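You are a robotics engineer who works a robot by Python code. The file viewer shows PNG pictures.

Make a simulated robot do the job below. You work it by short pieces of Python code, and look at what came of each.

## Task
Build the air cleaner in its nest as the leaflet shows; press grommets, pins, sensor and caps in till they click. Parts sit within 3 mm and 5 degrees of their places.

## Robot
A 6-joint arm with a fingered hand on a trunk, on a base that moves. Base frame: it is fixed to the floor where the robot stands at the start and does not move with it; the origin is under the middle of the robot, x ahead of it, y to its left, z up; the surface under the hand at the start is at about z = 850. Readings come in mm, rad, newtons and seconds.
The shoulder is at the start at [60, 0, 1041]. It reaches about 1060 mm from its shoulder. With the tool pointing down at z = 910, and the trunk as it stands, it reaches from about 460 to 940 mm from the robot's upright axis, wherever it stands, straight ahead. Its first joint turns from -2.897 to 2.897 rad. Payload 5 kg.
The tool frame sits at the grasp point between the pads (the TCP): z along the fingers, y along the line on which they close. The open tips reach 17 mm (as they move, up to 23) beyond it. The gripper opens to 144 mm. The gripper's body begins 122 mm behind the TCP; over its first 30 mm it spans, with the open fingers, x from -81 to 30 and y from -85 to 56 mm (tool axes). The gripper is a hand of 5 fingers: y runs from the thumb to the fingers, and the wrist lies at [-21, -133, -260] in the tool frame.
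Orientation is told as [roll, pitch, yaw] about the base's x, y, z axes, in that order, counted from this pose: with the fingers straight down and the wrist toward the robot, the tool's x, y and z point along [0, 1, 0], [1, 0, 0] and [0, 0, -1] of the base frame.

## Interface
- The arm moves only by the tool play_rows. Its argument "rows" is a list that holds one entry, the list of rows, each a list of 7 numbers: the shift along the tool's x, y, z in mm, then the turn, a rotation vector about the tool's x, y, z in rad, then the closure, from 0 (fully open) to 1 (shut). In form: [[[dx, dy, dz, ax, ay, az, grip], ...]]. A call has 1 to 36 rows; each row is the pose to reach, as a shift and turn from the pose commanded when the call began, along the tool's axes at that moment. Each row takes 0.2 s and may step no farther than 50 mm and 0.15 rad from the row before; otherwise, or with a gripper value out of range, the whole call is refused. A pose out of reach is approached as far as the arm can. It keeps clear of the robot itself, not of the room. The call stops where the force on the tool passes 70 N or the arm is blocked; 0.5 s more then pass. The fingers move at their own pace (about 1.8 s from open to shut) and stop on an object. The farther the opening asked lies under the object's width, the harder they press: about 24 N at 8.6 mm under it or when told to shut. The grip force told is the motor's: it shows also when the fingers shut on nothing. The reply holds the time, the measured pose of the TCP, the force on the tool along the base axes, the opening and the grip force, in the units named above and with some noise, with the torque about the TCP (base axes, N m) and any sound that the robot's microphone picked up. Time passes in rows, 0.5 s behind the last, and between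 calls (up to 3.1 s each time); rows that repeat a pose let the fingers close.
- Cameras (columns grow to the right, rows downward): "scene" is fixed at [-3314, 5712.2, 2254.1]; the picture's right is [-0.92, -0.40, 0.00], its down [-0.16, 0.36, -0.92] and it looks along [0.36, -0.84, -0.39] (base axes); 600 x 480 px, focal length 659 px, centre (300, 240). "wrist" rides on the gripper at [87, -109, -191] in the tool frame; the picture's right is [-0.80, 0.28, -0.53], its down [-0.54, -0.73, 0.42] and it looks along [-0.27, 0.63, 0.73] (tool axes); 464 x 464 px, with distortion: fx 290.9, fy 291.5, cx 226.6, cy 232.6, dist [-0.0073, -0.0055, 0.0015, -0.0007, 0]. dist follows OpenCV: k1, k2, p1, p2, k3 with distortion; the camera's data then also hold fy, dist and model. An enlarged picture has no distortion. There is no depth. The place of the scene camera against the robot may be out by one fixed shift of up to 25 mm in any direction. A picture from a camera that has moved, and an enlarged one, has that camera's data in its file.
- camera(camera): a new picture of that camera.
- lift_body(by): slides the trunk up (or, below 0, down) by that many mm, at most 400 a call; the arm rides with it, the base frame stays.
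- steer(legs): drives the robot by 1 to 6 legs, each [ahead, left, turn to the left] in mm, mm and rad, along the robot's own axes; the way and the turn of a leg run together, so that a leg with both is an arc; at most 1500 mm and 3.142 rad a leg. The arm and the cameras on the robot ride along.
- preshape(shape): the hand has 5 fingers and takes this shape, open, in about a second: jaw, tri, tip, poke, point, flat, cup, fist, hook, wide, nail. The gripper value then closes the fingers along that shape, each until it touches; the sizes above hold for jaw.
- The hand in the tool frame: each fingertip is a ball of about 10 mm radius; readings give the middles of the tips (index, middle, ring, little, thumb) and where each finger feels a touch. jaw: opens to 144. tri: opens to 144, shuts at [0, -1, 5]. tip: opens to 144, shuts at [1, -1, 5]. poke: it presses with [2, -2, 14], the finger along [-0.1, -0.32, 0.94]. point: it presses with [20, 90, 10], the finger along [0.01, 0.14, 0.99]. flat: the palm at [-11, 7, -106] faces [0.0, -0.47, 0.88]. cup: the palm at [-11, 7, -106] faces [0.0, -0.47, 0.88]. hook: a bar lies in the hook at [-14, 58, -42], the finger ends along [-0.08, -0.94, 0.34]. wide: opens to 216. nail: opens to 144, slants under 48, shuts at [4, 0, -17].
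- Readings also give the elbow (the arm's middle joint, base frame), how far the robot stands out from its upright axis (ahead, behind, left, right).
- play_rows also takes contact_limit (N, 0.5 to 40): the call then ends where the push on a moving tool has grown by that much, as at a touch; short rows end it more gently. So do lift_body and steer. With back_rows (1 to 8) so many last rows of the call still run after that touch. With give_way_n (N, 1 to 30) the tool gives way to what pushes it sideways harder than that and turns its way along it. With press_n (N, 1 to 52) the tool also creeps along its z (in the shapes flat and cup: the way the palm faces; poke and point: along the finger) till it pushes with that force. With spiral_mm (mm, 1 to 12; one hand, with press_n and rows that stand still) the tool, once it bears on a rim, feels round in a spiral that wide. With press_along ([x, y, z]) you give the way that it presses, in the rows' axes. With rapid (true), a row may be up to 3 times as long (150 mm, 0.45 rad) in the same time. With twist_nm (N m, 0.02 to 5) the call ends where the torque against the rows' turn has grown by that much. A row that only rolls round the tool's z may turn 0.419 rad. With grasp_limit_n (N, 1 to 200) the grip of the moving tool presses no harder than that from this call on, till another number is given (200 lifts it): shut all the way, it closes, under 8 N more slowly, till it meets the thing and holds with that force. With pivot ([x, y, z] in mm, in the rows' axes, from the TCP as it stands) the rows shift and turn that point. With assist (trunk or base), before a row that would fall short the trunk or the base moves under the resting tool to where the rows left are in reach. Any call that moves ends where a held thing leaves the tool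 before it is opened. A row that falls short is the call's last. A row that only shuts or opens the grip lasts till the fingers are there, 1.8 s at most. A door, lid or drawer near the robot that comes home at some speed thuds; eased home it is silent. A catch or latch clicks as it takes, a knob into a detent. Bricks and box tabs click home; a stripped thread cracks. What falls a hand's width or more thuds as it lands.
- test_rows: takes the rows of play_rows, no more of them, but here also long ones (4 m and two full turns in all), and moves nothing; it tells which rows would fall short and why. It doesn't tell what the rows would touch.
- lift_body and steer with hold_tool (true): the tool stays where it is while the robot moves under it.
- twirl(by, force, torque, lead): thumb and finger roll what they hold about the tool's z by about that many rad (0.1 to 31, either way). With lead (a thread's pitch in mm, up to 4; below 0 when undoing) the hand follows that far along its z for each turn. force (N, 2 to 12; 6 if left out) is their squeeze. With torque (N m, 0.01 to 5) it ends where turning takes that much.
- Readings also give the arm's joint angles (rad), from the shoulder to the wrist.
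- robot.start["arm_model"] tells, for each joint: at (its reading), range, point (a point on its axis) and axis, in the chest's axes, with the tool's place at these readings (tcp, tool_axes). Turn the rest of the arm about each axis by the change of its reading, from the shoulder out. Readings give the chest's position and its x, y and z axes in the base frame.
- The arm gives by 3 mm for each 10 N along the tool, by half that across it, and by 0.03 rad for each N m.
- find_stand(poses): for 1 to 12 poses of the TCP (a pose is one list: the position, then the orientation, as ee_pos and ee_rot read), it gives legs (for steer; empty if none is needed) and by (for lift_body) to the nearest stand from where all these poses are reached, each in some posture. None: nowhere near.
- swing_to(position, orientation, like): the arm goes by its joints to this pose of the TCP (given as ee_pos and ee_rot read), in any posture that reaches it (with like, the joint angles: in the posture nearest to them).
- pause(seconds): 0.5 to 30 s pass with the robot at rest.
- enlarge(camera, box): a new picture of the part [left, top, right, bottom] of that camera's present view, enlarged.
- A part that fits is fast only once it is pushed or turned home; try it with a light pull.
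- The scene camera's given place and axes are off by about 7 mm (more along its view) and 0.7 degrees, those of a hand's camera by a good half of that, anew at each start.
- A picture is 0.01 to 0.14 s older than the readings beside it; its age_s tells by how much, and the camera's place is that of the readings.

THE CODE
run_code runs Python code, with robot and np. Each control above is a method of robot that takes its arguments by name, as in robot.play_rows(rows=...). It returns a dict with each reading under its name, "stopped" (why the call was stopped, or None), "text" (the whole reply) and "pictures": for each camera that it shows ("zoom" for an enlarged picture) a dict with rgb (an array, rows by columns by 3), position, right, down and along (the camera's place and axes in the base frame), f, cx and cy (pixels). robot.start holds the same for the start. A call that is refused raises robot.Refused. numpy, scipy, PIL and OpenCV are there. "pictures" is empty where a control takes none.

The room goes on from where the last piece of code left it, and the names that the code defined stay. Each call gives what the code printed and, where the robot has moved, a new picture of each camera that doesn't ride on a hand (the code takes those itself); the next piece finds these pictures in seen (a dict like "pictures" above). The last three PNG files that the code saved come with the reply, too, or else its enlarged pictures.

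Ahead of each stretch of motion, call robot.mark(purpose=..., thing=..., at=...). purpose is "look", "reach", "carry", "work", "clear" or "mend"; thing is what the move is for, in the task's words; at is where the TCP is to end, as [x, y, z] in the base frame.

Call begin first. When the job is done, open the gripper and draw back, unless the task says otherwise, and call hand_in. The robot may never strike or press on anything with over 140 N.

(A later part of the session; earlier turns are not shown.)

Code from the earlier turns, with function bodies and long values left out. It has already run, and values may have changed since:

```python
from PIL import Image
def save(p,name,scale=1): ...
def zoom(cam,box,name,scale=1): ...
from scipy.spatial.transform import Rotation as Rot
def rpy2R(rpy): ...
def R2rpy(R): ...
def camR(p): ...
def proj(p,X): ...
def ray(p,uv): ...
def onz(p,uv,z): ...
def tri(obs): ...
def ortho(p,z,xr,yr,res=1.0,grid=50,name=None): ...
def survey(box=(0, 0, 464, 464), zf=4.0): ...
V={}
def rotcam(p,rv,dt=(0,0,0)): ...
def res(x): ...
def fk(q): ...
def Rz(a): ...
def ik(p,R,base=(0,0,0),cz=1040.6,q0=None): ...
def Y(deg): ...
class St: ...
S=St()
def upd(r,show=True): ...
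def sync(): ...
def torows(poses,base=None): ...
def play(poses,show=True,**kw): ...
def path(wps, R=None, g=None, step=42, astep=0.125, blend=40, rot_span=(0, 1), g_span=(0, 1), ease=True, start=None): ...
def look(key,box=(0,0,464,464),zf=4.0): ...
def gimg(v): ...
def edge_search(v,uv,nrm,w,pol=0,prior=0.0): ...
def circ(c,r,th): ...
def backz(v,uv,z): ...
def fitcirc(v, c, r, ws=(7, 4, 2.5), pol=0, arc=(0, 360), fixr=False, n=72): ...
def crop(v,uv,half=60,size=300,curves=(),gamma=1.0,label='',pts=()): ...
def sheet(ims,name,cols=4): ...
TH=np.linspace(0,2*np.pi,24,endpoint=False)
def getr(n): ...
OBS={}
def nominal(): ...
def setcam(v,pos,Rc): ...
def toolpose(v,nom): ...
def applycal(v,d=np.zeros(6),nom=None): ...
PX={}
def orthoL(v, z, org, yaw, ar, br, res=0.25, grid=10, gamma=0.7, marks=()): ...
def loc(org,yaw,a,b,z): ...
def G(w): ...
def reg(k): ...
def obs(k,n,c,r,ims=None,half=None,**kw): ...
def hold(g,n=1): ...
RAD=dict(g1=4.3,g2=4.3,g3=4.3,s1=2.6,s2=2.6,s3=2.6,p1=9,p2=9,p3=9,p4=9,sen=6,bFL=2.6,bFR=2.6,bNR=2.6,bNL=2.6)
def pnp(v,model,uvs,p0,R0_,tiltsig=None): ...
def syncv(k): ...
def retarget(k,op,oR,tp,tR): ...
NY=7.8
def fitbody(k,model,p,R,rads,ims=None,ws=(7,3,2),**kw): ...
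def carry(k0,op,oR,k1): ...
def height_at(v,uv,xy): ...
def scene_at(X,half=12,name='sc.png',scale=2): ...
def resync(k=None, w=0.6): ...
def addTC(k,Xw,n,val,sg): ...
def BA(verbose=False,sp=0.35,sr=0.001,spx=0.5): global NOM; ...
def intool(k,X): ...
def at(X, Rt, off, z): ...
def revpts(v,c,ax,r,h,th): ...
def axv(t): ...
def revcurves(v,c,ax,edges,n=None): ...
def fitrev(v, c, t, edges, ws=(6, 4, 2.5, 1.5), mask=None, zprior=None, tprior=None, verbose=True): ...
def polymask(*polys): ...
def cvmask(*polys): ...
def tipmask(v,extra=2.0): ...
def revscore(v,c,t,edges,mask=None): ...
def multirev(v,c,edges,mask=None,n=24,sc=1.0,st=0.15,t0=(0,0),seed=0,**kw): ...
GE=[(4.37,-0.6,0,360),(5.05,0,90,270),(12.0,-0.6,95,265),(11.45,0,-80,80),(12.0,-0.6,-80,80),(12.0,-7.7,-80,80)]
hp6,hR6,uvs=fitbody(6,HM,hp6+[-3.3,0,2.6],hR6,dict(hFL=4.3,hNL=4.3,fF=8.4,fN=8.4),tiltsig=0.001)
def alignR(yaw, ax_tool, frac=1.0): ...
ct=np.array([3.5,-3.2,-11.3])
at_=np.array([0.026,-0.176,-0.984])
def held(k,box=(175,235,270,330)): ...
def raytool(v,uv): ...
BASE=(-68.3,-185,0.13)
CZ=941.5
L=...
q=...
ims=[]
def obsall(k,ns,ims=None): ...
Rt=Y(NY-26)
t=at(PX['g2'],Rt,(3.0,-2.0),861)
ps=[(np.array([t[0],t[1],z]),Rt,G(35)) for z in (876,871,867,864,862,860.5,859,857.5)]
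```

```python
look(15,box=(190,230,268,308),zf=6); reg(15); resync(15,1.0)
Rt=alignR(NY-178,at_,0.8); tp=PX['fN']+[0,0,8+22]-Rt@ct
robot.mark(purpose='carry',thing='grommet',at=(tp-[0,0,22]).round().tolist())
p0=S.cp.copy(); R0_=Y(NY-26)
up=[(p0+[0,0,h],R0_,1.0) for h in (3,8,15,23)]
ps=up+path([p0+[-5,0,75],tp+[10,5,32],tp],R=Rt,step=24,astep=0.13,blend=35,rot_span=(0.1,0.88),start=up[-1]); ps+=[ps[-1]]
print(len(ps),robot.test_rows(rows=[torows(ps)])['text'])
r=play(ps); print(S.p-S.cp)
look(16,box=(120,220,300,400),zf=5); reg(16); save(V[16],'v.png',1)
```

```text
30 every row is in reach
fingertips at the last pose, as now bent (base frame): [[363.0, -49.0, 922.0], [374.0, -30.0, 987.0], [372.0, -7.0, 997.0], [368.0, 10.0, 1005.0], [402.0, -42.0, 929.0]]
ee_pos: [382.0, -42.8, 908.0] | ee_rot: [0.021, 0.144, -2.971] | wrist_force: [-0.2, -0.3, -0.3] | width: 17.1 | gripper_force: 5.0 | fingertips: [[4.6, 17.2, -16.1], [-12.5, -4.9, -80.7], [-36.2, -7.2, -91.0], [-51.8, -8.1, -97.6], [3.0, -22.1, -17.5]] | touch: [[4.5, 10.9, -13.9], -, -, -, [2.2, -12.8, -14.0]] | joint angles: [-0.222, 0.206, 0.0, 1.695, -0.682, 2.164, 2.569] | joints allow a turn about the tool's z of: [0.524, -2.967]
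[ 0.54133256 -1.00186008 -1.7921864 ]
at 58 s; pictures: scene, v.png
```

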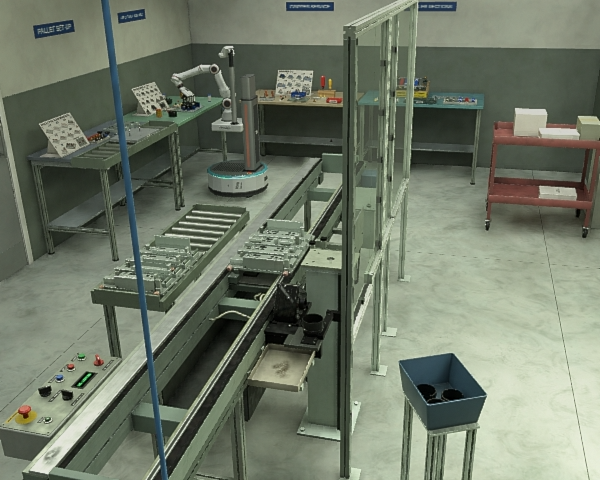

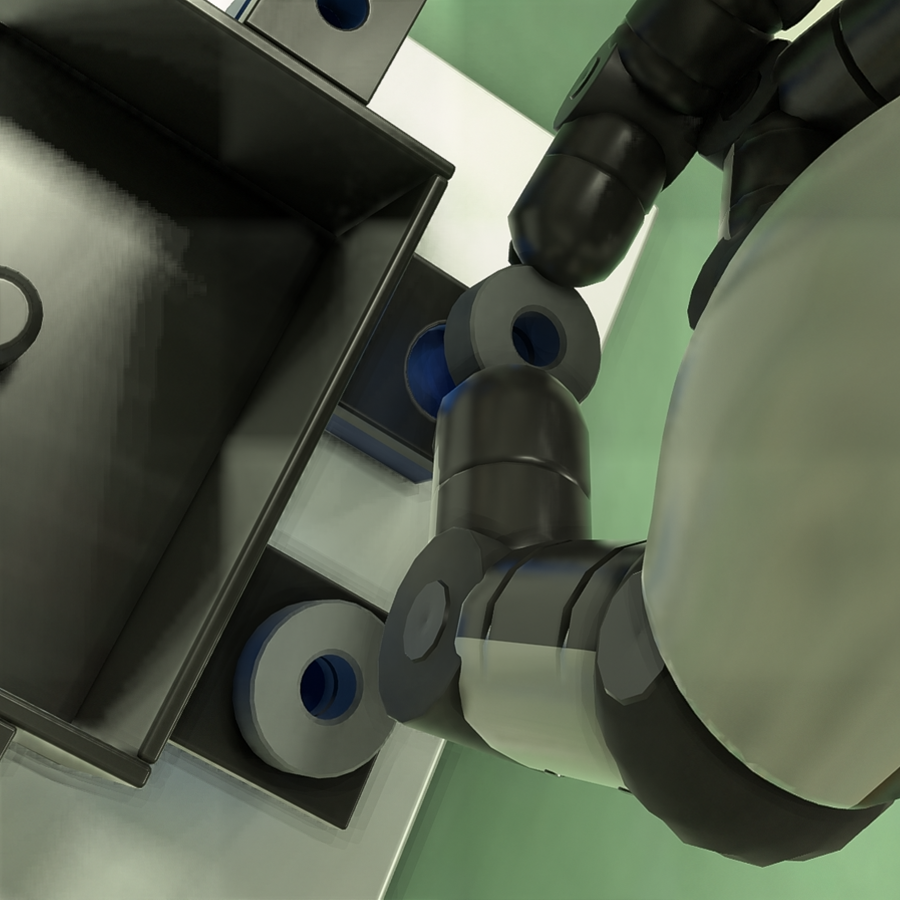

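```python
look(17); reg(17); save(V[17],'v.png',0.7)
for k in V:
    if k in (0,1,2,3,4,5,6,7,12,14):
        v=V[k]; p,Rt=v['tool']; pe,rp=v['ee']; Rb=v['raw'][1]@NOM[1].T; pb=v['raw'][0]-Rb@NOM[0]
        print(k,'ee-BA',(pe-p).round(1),'cam-BA',(pb-p).round(1))
```

```text
0 ee-BA [ 0.8  0.1 -0.1] cam-BA [-0.6  0.   0.5]
1 ee-BA [0.2 0.9 0.6] cam-BA [-0.1  0.  -0.9]
2 ee-BA [-0.4 -0.6  0.1] cam-BA [ 0.1 -0.2 -0.2]
3 ee-BA [-0.2  0.4 -0.1] cam-BA [0.6 0.  0.5]
4 ee-BA [-0.  -0.  -0.9] cam-BA [-0.1  0.1  0.5]
5 ee-BA [-0.1 -0.5 -0.7] cam-BA [-0.6  0.1  0.5]
6 ee-BA [ 0.5 -1.3 -0.6] cam-BA [ 0.1 -0.3  0.7]
7 ee-BA [ 0.5 -0.5  0.5] cam-BA [-0.5  0.8 -0.7]
12 ee-BA [-0.6  0.7  0.4] cam-BA [ 0.2 -0.3 -0.3]
14 ee-BA [0.4 0.2 0.4] cam-BA [-0.1  0.2  0.1]
at 58 s; pictures: v.png
```

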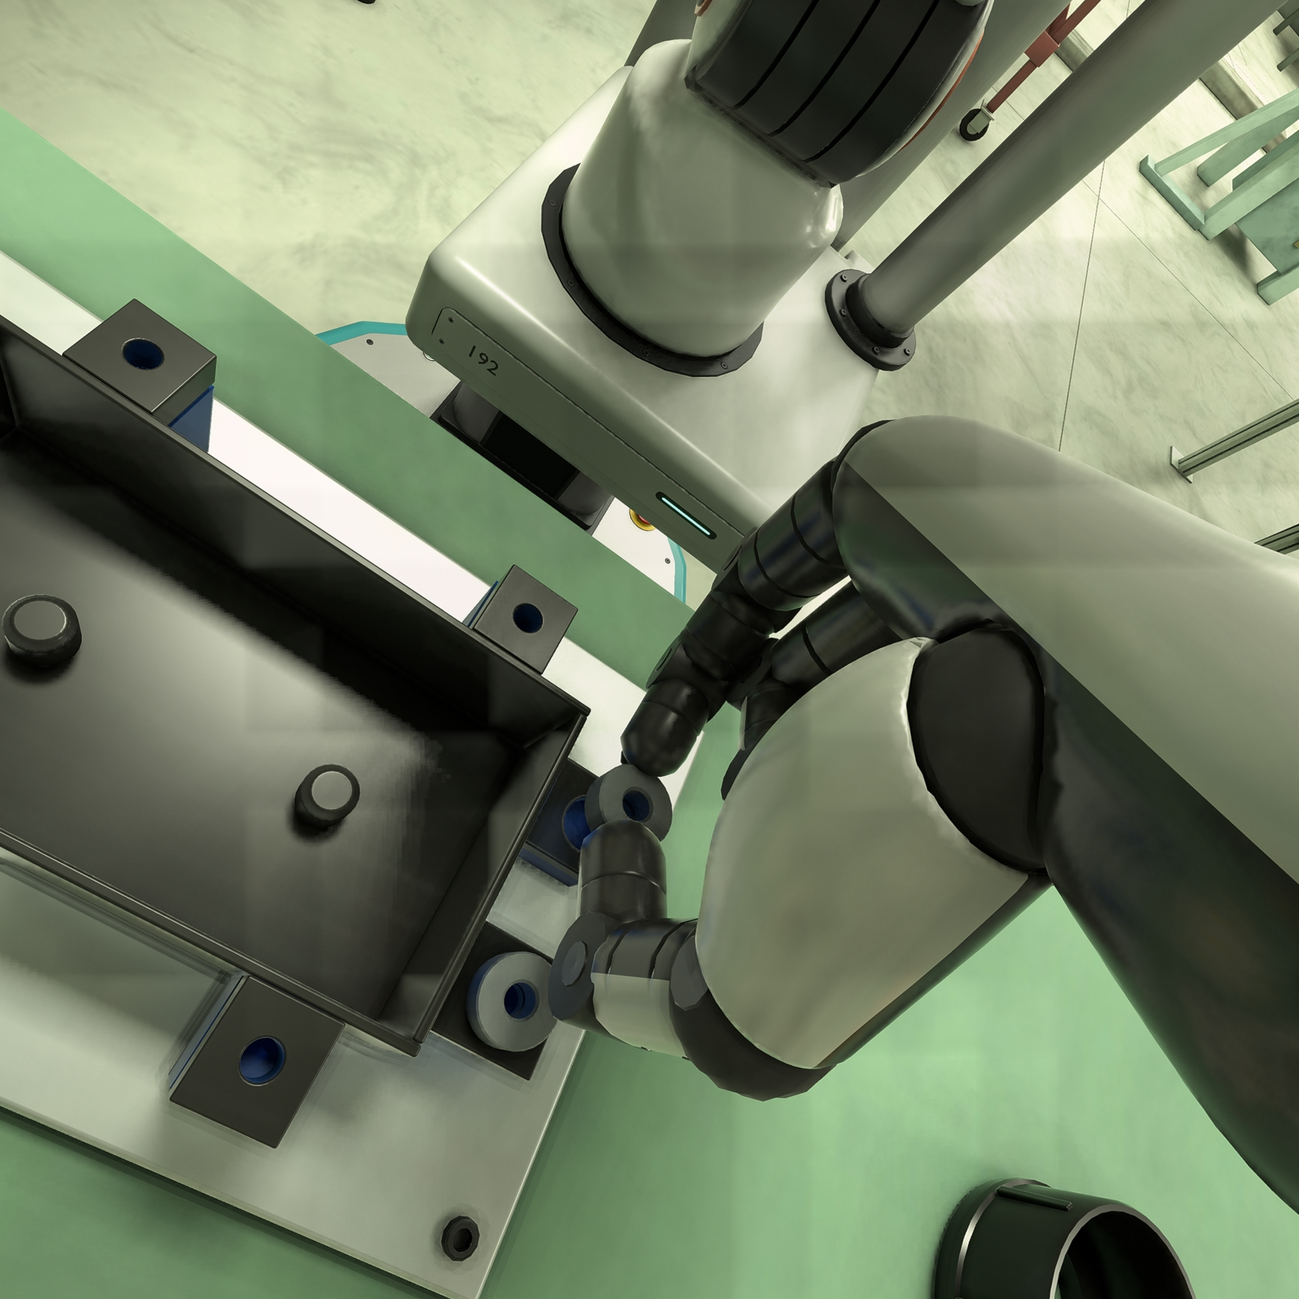

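```python
ims=[]; RAD.update(hFL=4.35,hNL=4.35,hNR=4.35,hFR=4.35,fF=8.35,fN=8.35,fR=8.35,postL=5.5,postR=5.5,gF=4.37,gN=4.37,gR=4.37)
PX['postL']=hp6+hR6@[0,40,-32]; PX['postR']=hp6+hR6@[0,-40,-32]
obsall(17,['hFL','hNL','hNR','bFL'],ims)
for n,uv in (('postL',(331,789)),('postR',(40,619))): obs(17,n,onz(V[17],np.array(uv)/.7,879),5.6,ims,ws=(5,3,2),pol=-1)
obs(6,'postL',onz(V[6],(457/.7,1044/.7),879),5.6,ims,ws=(4,2,1.5),pol=-1)
obs(17,'gF',onz(V[17],(519/.7,999/.7),899.3),4.37,ims,ws=(5,3,2))
obs(5,'hNR',PX['hNR'],4.35,ims,ws=(8,4,2)); obs(5,'hFL',PX['hFL'],4.35,ims,ws=(8,4,2)); obs(5,'hNL',PX['hNL'],4.35,ims,ws=(8,4,2))
# the housing may have settled after view 5, so that view only serves as a check
chk={n:OBS.pop((5,n)) for n in ('hNR','hFL','hNL')}
sheet(ims,'c.png',6); BA()
for n in ('hFL','hNL','postL','fN'): print(n,PX[n].round(2))
print('gF',onz(V[17],OBS[17,'gF'],899.3).round(2),'postR',onz(V[17],OBS[17,'postR'],PX['postL'][2]).round(2),'hNR',onz(V[17],OBS[17,'hNR'],PX['hNL'][2]).round(2))
v=V[17]; print('fN seen',fitcirc(v,PX['fN'],8.35,ws=(6,3,2),arc=(-70,50),fixr=True))
v=V[16]; v['tool']=V[17]['tool']; setcam(v,V[17]['position'],camR(V[17]))
p,Rt=v['tool']; a=Rt@[0,0,-1]; c0=onz(v,(536,336),(p+Rt@[3.5,-1,-13.8])[2])
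c,t=multirev(v,c0,GE,tipmask(v),n=10,sc=0.5,st=0.06,t0=a[:2]/a[2],zprior=(c0[2],0.3)); print(intool(16,c),(Rt.T@axv(t)).round(3))
Image.fromarray(crop(v,proj(v,c)[0],130,600,revcurves(v,c,axv(t),GE),0.5)).save('c2.png')
```

```text
mount [-0.69 -3.63 -2.5 ] [-0.0054 -0.0002  0.006 ] sd [0.29 0.3  0.44] rms px 0.15 TC [ 0.8 -1.2  0.2 -0.3  1.2] last view [-0.05 -0.1  -0.39] [-0.0002  0.0004  0.0001]
hFL [479.97 -83.15 910.9 ]
hNL [ 354.69 -100.04  911.6 ]
postL [ 419.51 -109.43  879.09]
fN [383.72 -44.53 891.43]
gF [437.08 -37.06 899.3 ] postR [ 430.77 -192.89  879.09] hNR [ 370.73 -219.1   911.6 ]
fN seen (array([383.70999037, -44.68278615, 891.42977728]), 8.35, 0.0046469114424683156)
scores [5.67, 5.67, 5.67, 5.67, 5.66, 5.66]
rev [383.04 -44.91 921.96] tilt deg [-7.4  0.5] res [0.26, -0.48, -0.04, -0.07, 0.41, -0.78] med 0.28 200
[  2.72  -2.02 -13.79] [-0.01  -0.017 -1.   ]
at 58 s; pictures: c.png, c2.png
```

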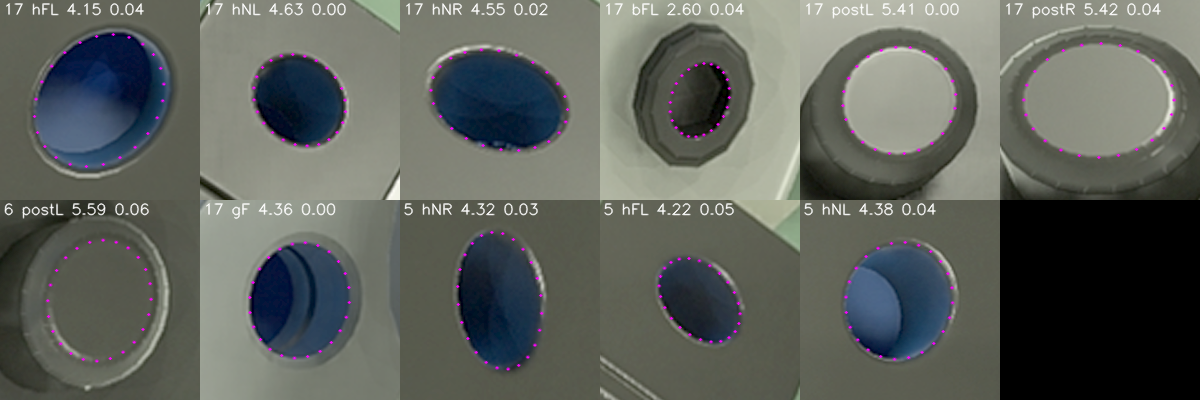

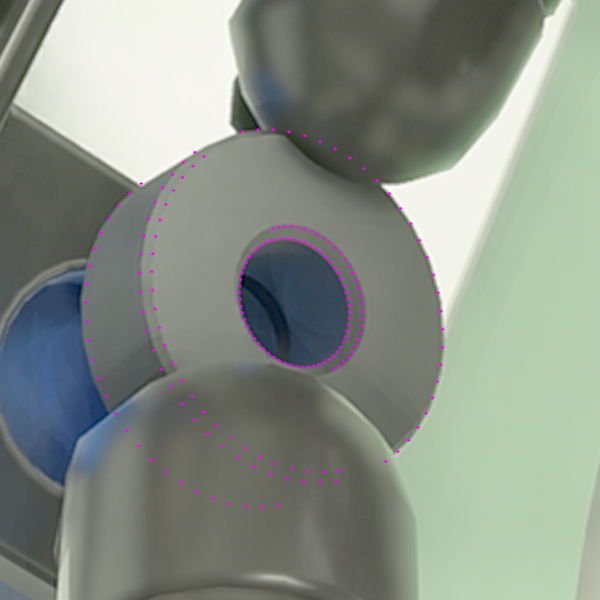

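```python
def descend(k,ctool,Rt,top,hs,g=None,**kw):
    syncv(k); tp=np.array(top)-Rt@np.array(ctool); Ra=S.cR; rv=Rot.from_matrix(Rt@Ra.T).as_rotvec(); n=max(1,int(np.ceil(np.linalg.norm(rv)/0.05)))
    ps=[]
    for i,h in enumerate(hs):
        Ri=Rot.from_rotvec(rv*min(1,(i+1)/n)).as_matrix()@Ra; ps.append((np.array(top)+[0,0,h]-Ri@np.array(ctool),Ri,S.g if g is None else g))
    r=play(ps,**kw); print('from seat',(S.p-tp).round(2)); return r
Rt=alignR(NY-178,[-0.005,-0.05,-1])
# aim the shank's end at the hole
cb=np.array([2.65,-1.9,-13.6])+12*np.array([0.01,0.017,1])
r=descend(16,cb,Rt,[383.72,-44.6,899.6-12],(18.5,14.5,10.5,8,6,4.5,3,1.5,0,-1,-2,-3),contact_limit=6)
v=held(18); save(v,'v.png',1.5)
```

```text
ee_pos: [381.2, -42.7, 889.4] | ee_rot: [-0.005, 0.051, -2.967] | wrist_force: [0.6, -2.5, 2.8] | width: 17.5 | gripper_force: 4.5 | fingertips: [[4.6, 17.2, -16.1], [-12.5, -4.9, -80.7], [-36.2, -7.2, -91.0], [-51.8, -8.1, -97.6], [3.5, -22.5, -18.3]] | touch: [[5.0, 9.7, -14.8], -, -, -, [1.7, -14.5, -15.0]] | joint angles: [-0.202, 0.286, 0.0, 1.656, -0.705, 2.238, 2.489] | joints allow a turn about the tool's z of: [0.524, -2.967] | stopped in row 11: the force on the tool changed by as much as was asked; the commanded pose now lies on the row's line, as far along as the tool got
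from seat [-0.46 -0.56  3.47]
at 60 s; pictures: scene, v.png
```

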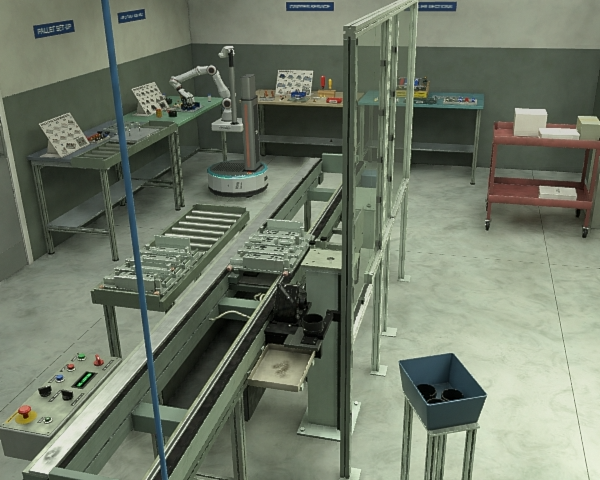

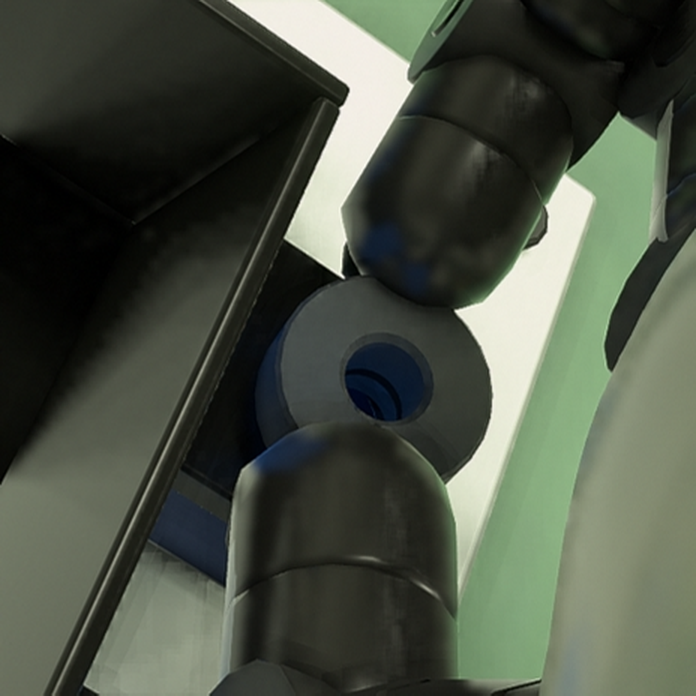

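```python
look(19,box=(90,190,320,420),zf=4); reg(19); ims=[]
obsall(19,['hNL','hFL'],ims); obs(19,'postL',PX['postL'],5.5,ims,ws=(6,3,2),pol=-1); obs(19,'gF',[437.08,-37.06,899.3],4.37,ims,ws=(8,4,2)); PX['gF']=np.array([437.08,-37.06,899.3])
for n in ('hNL','hFL','postL','gF'): print(n,(onz(V[19],OBS[19,n],PX[n][2])-PX[n]).round(2))
v=V[18]; p,Rt=v['tool']; c0=onz(v,(387/1.5,380/1.5),p[2]+14)
c,t=multirev(v,c0,GE,tipmask(v),n=16,sc=0.6,st=0.15,t0=(0,-0.15),zprior=(c0[2],0.7)); print(intool(18,c),(Rt.T@axv(t)).round(3),'shank end',c-14*axv(t))
sheet(ims,'c.png',4)
Image.fromarray(crop(v,proj(v,c)[0],130,700,revcurves(v,c,axv(t),GE)+[circ(PX['fN'],8.35,TH)],0.45)).save('c2.png')
z=scene_at(S.p+[0,0,20],8)
```

```text
hNL [-0.24  0.35  0.  ]
hFL [-0.33  0.86  0.  ]
postL [-0.34  0.43  0.  ]
gF [-0.82  0.58  0.  ]
scores [5.96, 5.93, 5.93, 5.92, 5.92, 5.92]
rev [383.27 -46.1  903.94] tilt deg [  1.8 -14.6] res [0.01, -0.49, 0.01, -0.03, 0.11, -0.37] med 0.25 195
[  3.18  -1.82 -14.46] [ 0.249 -0.035 -0.968] shank end [382.83698467 -42.57027859 890.39688349]
at 60 s; pictures: c.png, c2.png, sc.png
```

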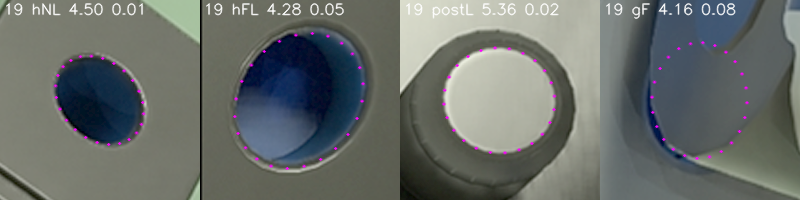

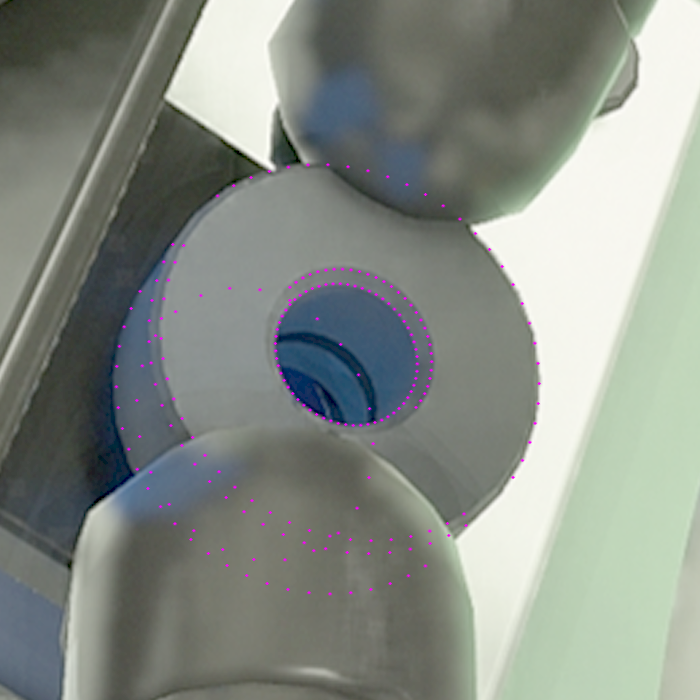

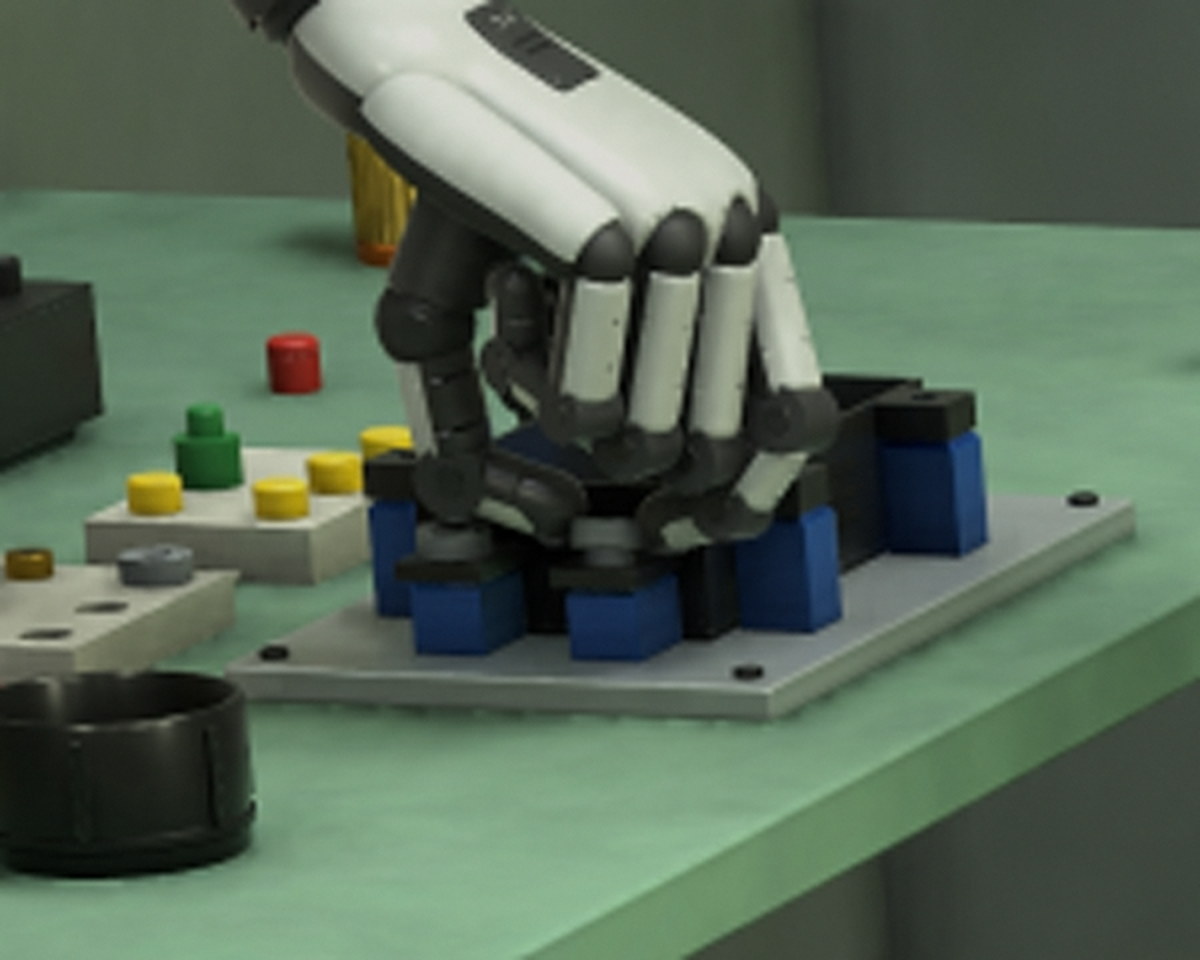

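```python
OBS.pop((19,'gF'))
syncv(18)
robot.mark(purpose='mend',thing='grommet',at=[381.7,-42.2,885.5])
r=play([(S.cp+d,S.cR,1.0) for d in ([0,0,1.5],[0.4,-1.0,1.7],[0.4,-1.0,1.7])])
def nestfix(k,ns=('hNL','hFL','postL'),ims=None):
    # shift the view's pose so that the known marks on the housing fall where they belong
    v=V[k]; ds=[]
    for n in ns:
        kw=dict(pol=-1) if n[:4]=='post' else dict(pol=1,fixr=True) if n in('bFL','bNL','bFR','bNR') else {}
        obs(k,'tmp',PX[n],RAD[n],ims,ws=(8,4,2),**kw); ds.append(onz(v,OBS.pop((k,'tmp')),PX[n][2])-PX[n])
    print('marks off',np.round(ds,2)[:,:2].tolist()); d=np.median(ds,0); v['position']=v['position']-d; v['tool']=(v['tool'][0]-d,v['tool'][1]); return d
look(20,box=(90,190,290,400),zf=5); reg(20); nestfix(20,('hNL','postL'))
v=V[20]; p,Rt=v['tool']; c0=p+Rt@[3.1,-1.8,-14.2]
c,t=multirev(v,c0,GE,tipmask(v),n=12,sc=0.6,st=0.1,t0=(0,-0.2),zprior=(c0[2],0.7)); print(intool(20,c),(Rt.T@axv(t)).round(3),'shank end',c-14*axv(t))
Image.fromarray(crop(v,proj(v,c)[0],130,700,revcurves(v,c,axv(t),GE)+[circ(PX['fN'],8.35,TH)],0.45)).save('c2.png')
```

```text
ee_pos: [382.0, -42.7, 889.7] | ee_rot: [-0.001, 0.051, -2.968] | wrist_force: [0.8, -1.3, 2.5] | width: 17.4 | gripper_force: 5.2 | fingertips: [[4.6, 17.2, -16.1], [-12.5, -4.9, -80.7], [-36.2, -7.2, -91.0], [-51.8, -8.1, -97.6], [3.5, -22.5, -18.3]] | touch: [[5.4, 10.1, -14.7], -, -, -, [2.5, -13.4, -13.8]] | joint angles: [-0.202, 0.286, 0.0, 1.656, -0.709, 2.241, 2.487] | joints allow a turn about the tool's z of: [0.524, -2.967]
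marks off [[-0.15, 0.57], [-0.13, 0.57]]
scores [6.08, 6.08, 6.08, 6.08, 6.08, 6.08]
rev [383.87 -46.19 904.92] tilt deg [  1.2 -12.1] res [0.25, -0.49, 0.01, -0.01, 0.24, -0.25] med 0.26 192
[  3.17  -2.13 -14.49] [ 0.208 -0.033 -0.978] shank end [383.57868903 -43.25591821 891.23068618]
at 61 s; pictures: scene, c2.png
```

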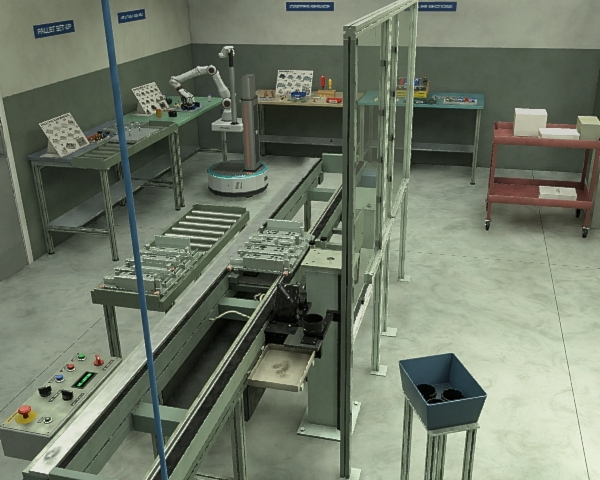

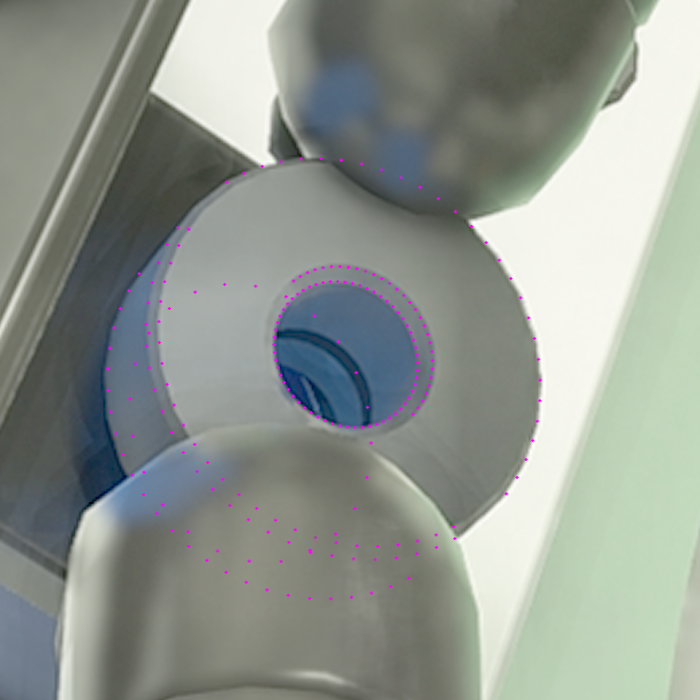

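```python
r=play([(S.cp+d,S.cR,1.0) for d in ([0,0,2.0],[0,-1.3,2.0],[0,-1.3,2.0])])
def chk(k,t0,E=GE,ct0=(3.1,-1.8,-14.2),hole='fN',L=15.4,marks=('hNL','postL'),box=(90,190,290,400),zs=0.7):
    look(k,box=box,zf=5); reg(k); nestfix(k,marks)
    v=V[k]; p,Rt=v['tool']; c0=p+Rt@np.array(ct0)
    c,t=multirev(v,c0,E,tipmask(v),n=12,sc=0.6,st=0.1,t0=t0,zprior=(c0[2],zs)); print('tool',intool(k,c),(Rt.T@axv(t)).round(3),'end-hole',(c-L*axv(t)-PX[hole]).round(2))
    Image.fromarray(crop(v,proj(v,c)[0],130,700,revcurves(v,c,axv(t),E)+[circ(PX[hole],RAD[hole],TH)],0.45)).save('c2.png'); return c,t
c,t=chk(21,(0,-0.15))
```

```text
ee_pos: [382.7, -44.0, 892.1] | ee_rot: [-0.001, 0.051, -2.966] | wrist_force: [0.3, 0.0, 0.1] | width: 16.6 | gripper_force: 4.9 | fingertips: [[4.6, 17.2, -16.1], [-12.5, -4.9, -80.7], [-36.2, -7.2, -91.0], [-51.8, -8.1, -97.6], [3.6, -22.3, -18.3]] | touch: [[1.1, 9.5, -11.0], -, -, -, [-0.8, -13.6, -7.9]] | joint angles: [-0.199, 0.284, 0.0, 1.653, -0.716, 2.248, 2.48] | joints allow a turn about the tool's z of: [0.524, -2.967]
marks off [[0.6, 1.11], [0.43, 1.21]]
scores [6.23, 6.23, 6.23, 6.23, 6.23, 6.23]
rev [385.51 -46.98 905.86] tilt deg [  7.3 -10.2] res [0.23, -0.27, 0.24, -0.02, 0.23, 0.13] med 0.24 177
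tool [  2.72  -3.47 -13.86] [ 0.192 -0.141 -0.971] end-hole [-0.13  0.26 -0.61]
at 62 s; pictures: scene, c2.png
```

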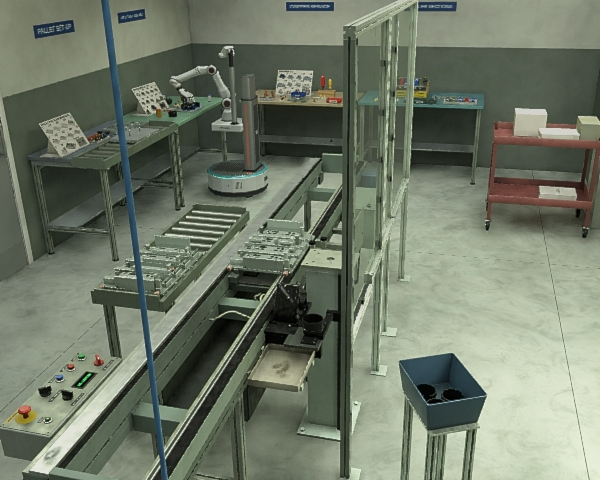

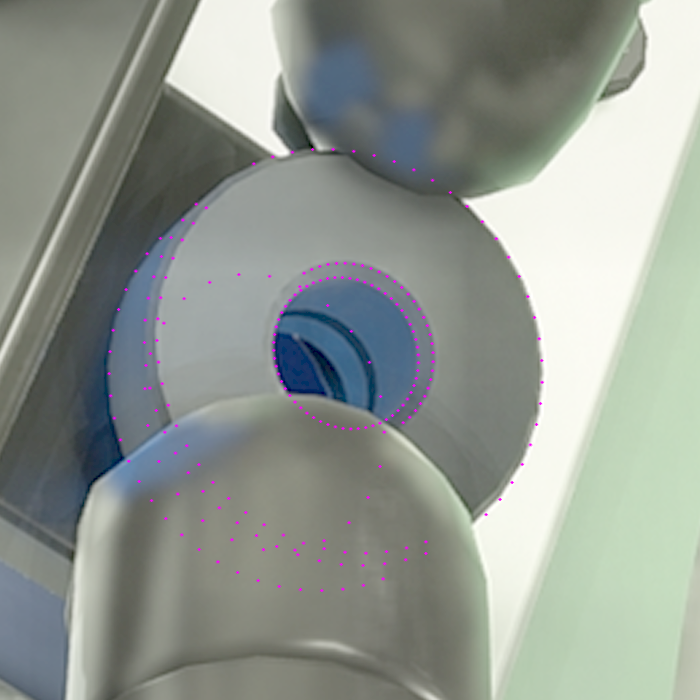

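```python
r=play([(S.cp+d,S.cR,1.0) for d in ([0.2,-0.1,-1.2],[0.3,-0.1,-2.4],[0.1,0.4,-3.6],[-0.3,1.1,-4.8],[-0.6,1.7,-6.0],[-0.7,1.8,-7.2])],contact_limit=4.5)
c,t=chk(22,(0.05,-0.05),ct0=(2.7,-2.5,-13))
```

```text
ee_pos: [382.7, -45.1, 891.5] | ee_rot: [-0.001, 0.051, -2.968] | wrist_force: [0.7, 0.3, 1.4] | width: 16.9 | gripper_force: 4.9 | fingertips: [[4.6, 17.2, -16.1], [-12.5, -4.9, -80.7], [-36.2, -7.2, -91.0], [-51.8, -8.1, -97.6], [4.0, -22.1, -18.1]] | touch: [[0.9, 8.7, -11.5], -, -, -, [-0.1, -14.4, -9.6]] | joint angles: [-0.199, 0.284, 0.0, 1.656, -0.712, 2.243, 2.484] | joints allow a turn about the tool's z of: [0.524, -2.967] | stopped in row 5: the force on the tool changed by as much as was asked; the commanded pose now lies on the row's line, as far along as the tool got
marks off [[-0.6, -0.05], [-0.29, -0.02]]
scores [6.22, 6.21, 6.19, 6.19, 6.19, 6.18]
rev [385.82 -47.27 905.03] tilt deg [  9.5 -12.8] res [0.25, -0.49, 0.01, -0.05, 0.09, -0.26] med 0.25 174
tool [  2.77  -3.04 -13.32] [ 0.241 -0.169 -0.956] end-hole [-0.38  0.63 -1.22]
at 63 s; pictures: scene, c2.png
```

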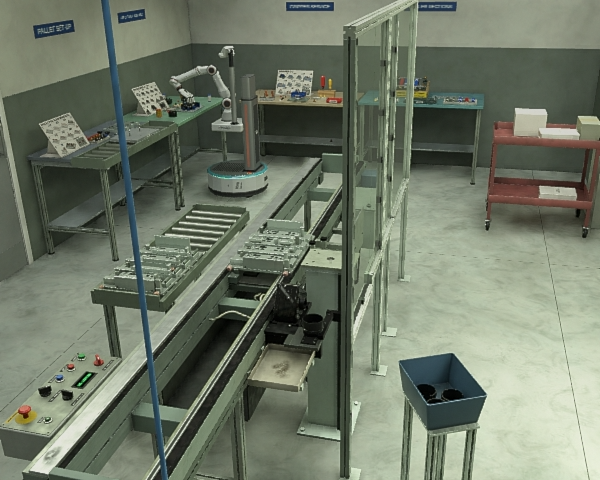

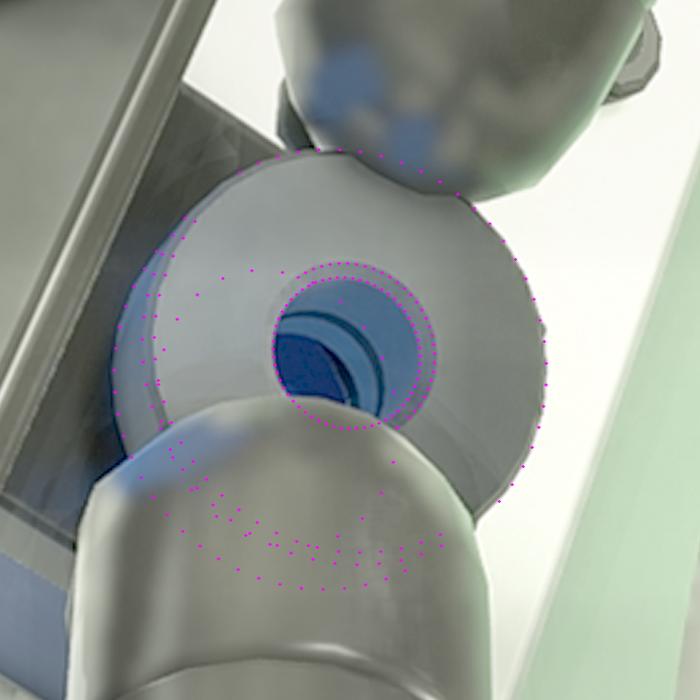

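```python
def pivot_move(k,Ew,rv,dE,fr):
    # turn the hand about the world point Ew by rv and shift that point by dE; fr: list of (turn fraction, shift vector fraction)
    p,Rt=V[k]['tool']; p=p+(S.p-p)*0; out=[]
    for a,b in fr:
        D=Rot.from_rotvec(np.array(rv)*a).as_matrix(); out.append((Ew+np.array(dE)*np.array(b)+D@(p-Ew),D@Rt,S.g))
    return out
a=axv(t); E=np.array([385.1,-46.9,904.0])-15.4*a; u=np.r_[a[:2]/np.linalg.norm(a[:2]),0]
rv=np.cross(a,[0,0,1]); rv*=np.radians(8.0)/np.linalg.norm(rv)
dE=PX['fN']+0.6*u-E; dE[2]=2.5; print(E,dE)
syncv(22)
r=play(pivot_move(22,E,rv,dE,[(0,(0,0,0.6)),(0.3,(.2,.2,0.8)),(0.65,(.5,.5,0.95)),(1,(.8,.8,1)),(1,(1,1,1)),(1,(1,1,1))]))
c,t=chk(23,(0.07,-0.1),ct0=(2.2,-2.6,-12.2),zs=0.25)
```

```text
[382.61442854 -43.52822835 889.18065148] [ 1.45780775 -1.48556306  2.5       ]
ee_pos: [384.7, -45.6, 893.5] | ee_rot: [0.119, 0.111, -2.958] | wrist_force: [-0.2, -0.5, -0.4] | width: 16.7 | gripper_force: 5.2 | fingertips: [[4.6, 17.2, -16.1], [-12.5, -4.9, -80.7], [-36.2, -7.2, -91.0], [-51.8, -8.1, -97.6], [4.0, -22.1, -18.1]] | touch: [[0.1, 9.0, -9.9], -, -, -, [-1.2, -14.6, -8.1]] | joint angles: [-0.264, 0.258, 0.0, 1.679, -0.75, 2.176, 2.632] | joints allow a turn about the tool's z of: [0.349, -3.142]
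marks off [[0.31, 0.05], [0.12, 0.17]]
scores [6.32, 6.32, 6.3, 6.3, 6.3, 6.29]
rev [385.42 -46.6  905.39] tilt deg [ 5.6 -7.8] res [0.23, -0.29, -0.03, -0.24, -0.0, -0.45] med 0.23 172
tool [  2.33  -2.63 -12.29] [ 0.265 -0.18  -0.947] end-hole [ 0.2   0.01 -1.23]
at 64 s; pictures: scene, c2.png
```

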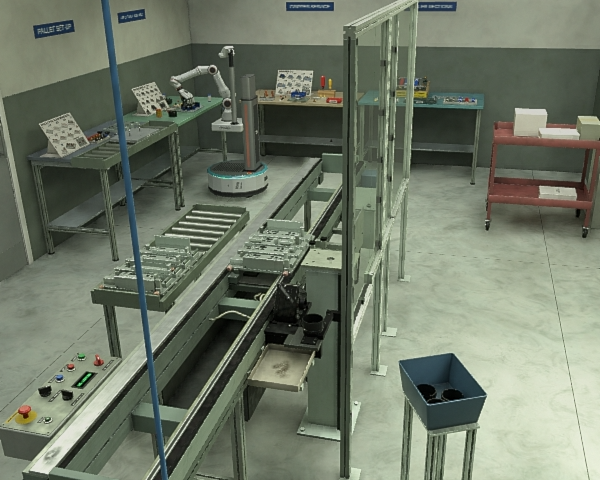

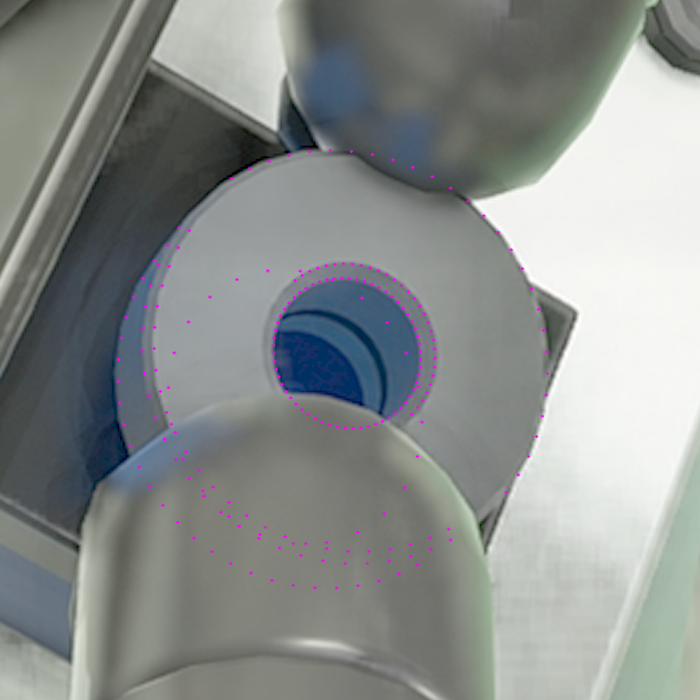

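```python
r=play([(S.cp+d,S.cR,1.0) for d in ([0.4,-0.5,-0.3],[0.4,-0.5,-1.5],[0.4,-0.5,-2.7],[0.3,-0.4,-3.6],[0.3,-0.4,-3.6])],contact_limit=4)
c,t=chk(24,(0.07,-0.1),ct0=(2.2,-2.6,-12.2),zs=0.25)
```

```text
ee_pos: [383.5, -45.9, 888.4] | ee_rot: [0.119, 0.112, -2.957] | wrist_force: [-0.6, -0.2, 0.6] | width: 16.7 | gripper_force: 5.0 | fingertips: [[4.6, 17.2, -16.1], [-12.5, -4.9, -80.7], [-36.2, -7.2, -91.0], [-51.8, -8.1, -97.6], [2.7, -21.4, -18.5]] | touch: [[-0.3, 10.1, -10.3], -, -, -, [-0.9, -14.2, -9.2]] | joint angles: [-0.264, 0.26, 0.0, 1.688, -0.742, 2.161, 2.641] | joints allow a turn about the tool's z of: [0.349, -3.142]
marks off [[1.13, -0.46], [0.84, -0.37]]
scores [6.14, 6.14, 6.14, 6.14, 6.13, 6.13]
rev [383.99 -45.35 901.24] tilt deg [ 5.1 -4.5] res [0.24, -0.51, -0.24, -0.12, 0.0, -0.23] med 0.24 169
tool [  1.74  -2.4  -12.39] [ 0.209 -0.183 -0.961] end-hole [-1.09  0.38 -5.49]
at 66 s; pictures: scene, c2.png
```

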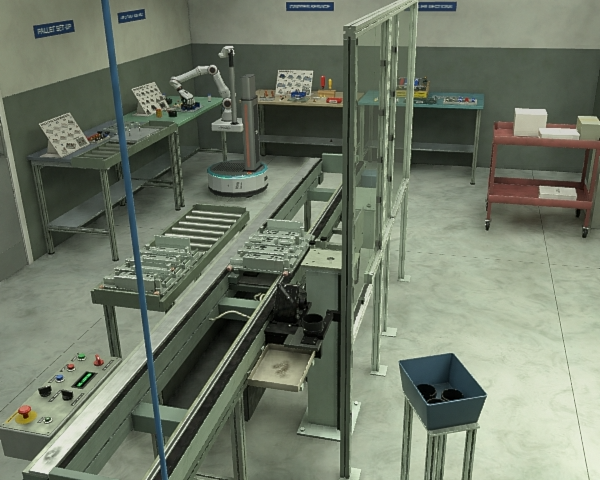

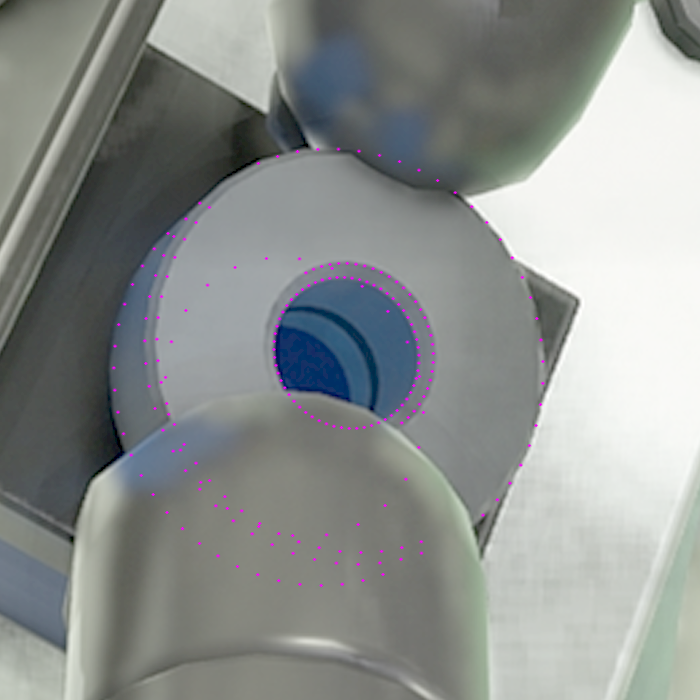

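```python
robot.mark(purpose='work',thing='grommet',at=(S.cp+[-0.4,1,-3]).round().tolist())
r=play([(S.cp+d,S.cR,1.0) for d in ([-0.2,0.5,-1],[-0.4,0.9,-2],[-0.4,1.0,-3],[-0.4,1.0,-4],[-0.4,1.0,-5])],contact_limit=7)
c,t=chk(25,(0.0,0.0),ct0=(2.2,-2.3,-13),zs=0.4)
```

```text
ee_pos: [383.9, -45.7, 886.7] | ee_rot: [0.119, 0.114, -2.958] | wrist_force: [0.5, 1.7, 6.4] | width: 17.4 | gripper_force: 5.1 | fingertips: [[4.6, 17.2, -16.1], [-12.5, -4.9, -80.7], [-36.2, -7.2, -91.0], [-51.8, -8.1, -97.6], [4.5, -20.3, -19.4]] | touch: [[4.3, 10.6, -9.9], -, -, -, [1.2, -12.7, -10.8]] | joint angles: [-0.265, 0.262, 0.0, 1.691, -0.733, 2.149, 2.651] | joints allow a turn about the tool's z of: [0.349, -3.142] | heard: snap
marks off [[1.08, -0.9], [0.72, -0.83]]
scores [6.05, 6.02, 6.02, 6.02, 6.01, 5.98]
rev [383.13 -44.56 899.57] tilt deg [2.3 0.4] res [0.25, -0.28, -0.22, -0.12, 0.25, -0.29] med 0.26 158
tool [  1.89  -1.55 -13.35] [ 0.119 -0.154 -0.981] end-hole [-1.21 -0.14 -7.25]
at 67 s; pictures: scene, c2.png
```

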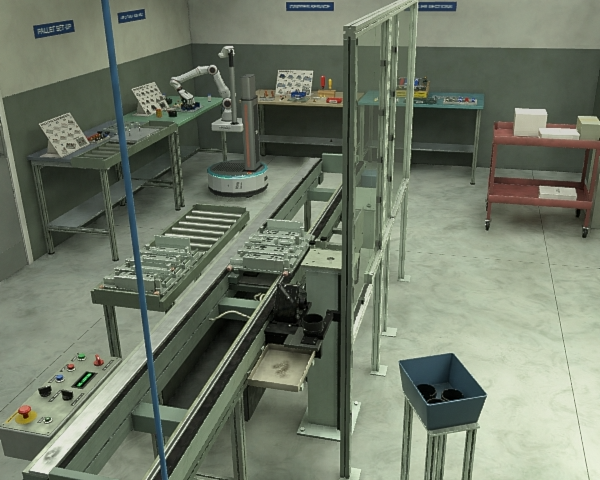

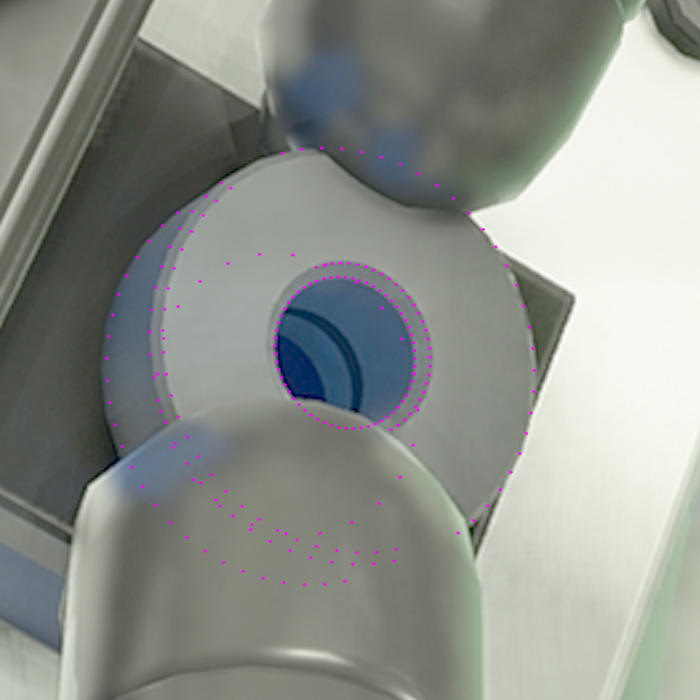

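```python
syncv(25); S.cp[2]-=1.5
robot.mark(purpose='clear',thing='grommet',at=(S.cp+[0,0,40]).round().tolist())
r=play([(S.cp+[0,0,1.2],S.cR,G(33))]*2,False)
Rt=Y(NY-26); t=at(PX['g3'],Rt,(3.0,-2.0),880)
robot.mark(purpose='reach',thing='grommet',at=[*t[:2].round().tolist(),861])
ps=path([S.cp+[0,0,62],t+[-12,0,62],t],R=Rt,g=G(35),step=26,astep=0.135,blend=30,rot_span=(0.14,0.84)); ps+=[ps[-1]]
print(len(ps)); r=play(ps); print(S.p-S.cp)
look(26,box=(100,200,330,430),zf=4); reg(26); save(V[26],'v.png',1)
```

```text
26
ee_pos: [576.3, -78.0, 879.2] | ee_rot: [-0.005, 0.002, -0.318] | wrist_force: [-0.4, -0.7, 0.8] | width: 34.1 | gripper_force: 0.1 | fingertips: [[3.7, 27.9, -16.5], [-12.5, -6.1, -67.9], [-34.9, -8.9, -78.9], [-51.3, -12.3, -87.5], [2.7, -28.7, -18.1]] | joint angles: [-0.131, 0.127, 0.0, 1.906, -0.782, 0.738, 0.782] | joints allow a turn about the tool's z of: [2.094, -0.349]
[-0.36453107 -0.79090108 -0.8       ]
at 74 s; pictures: scene, v.png
```

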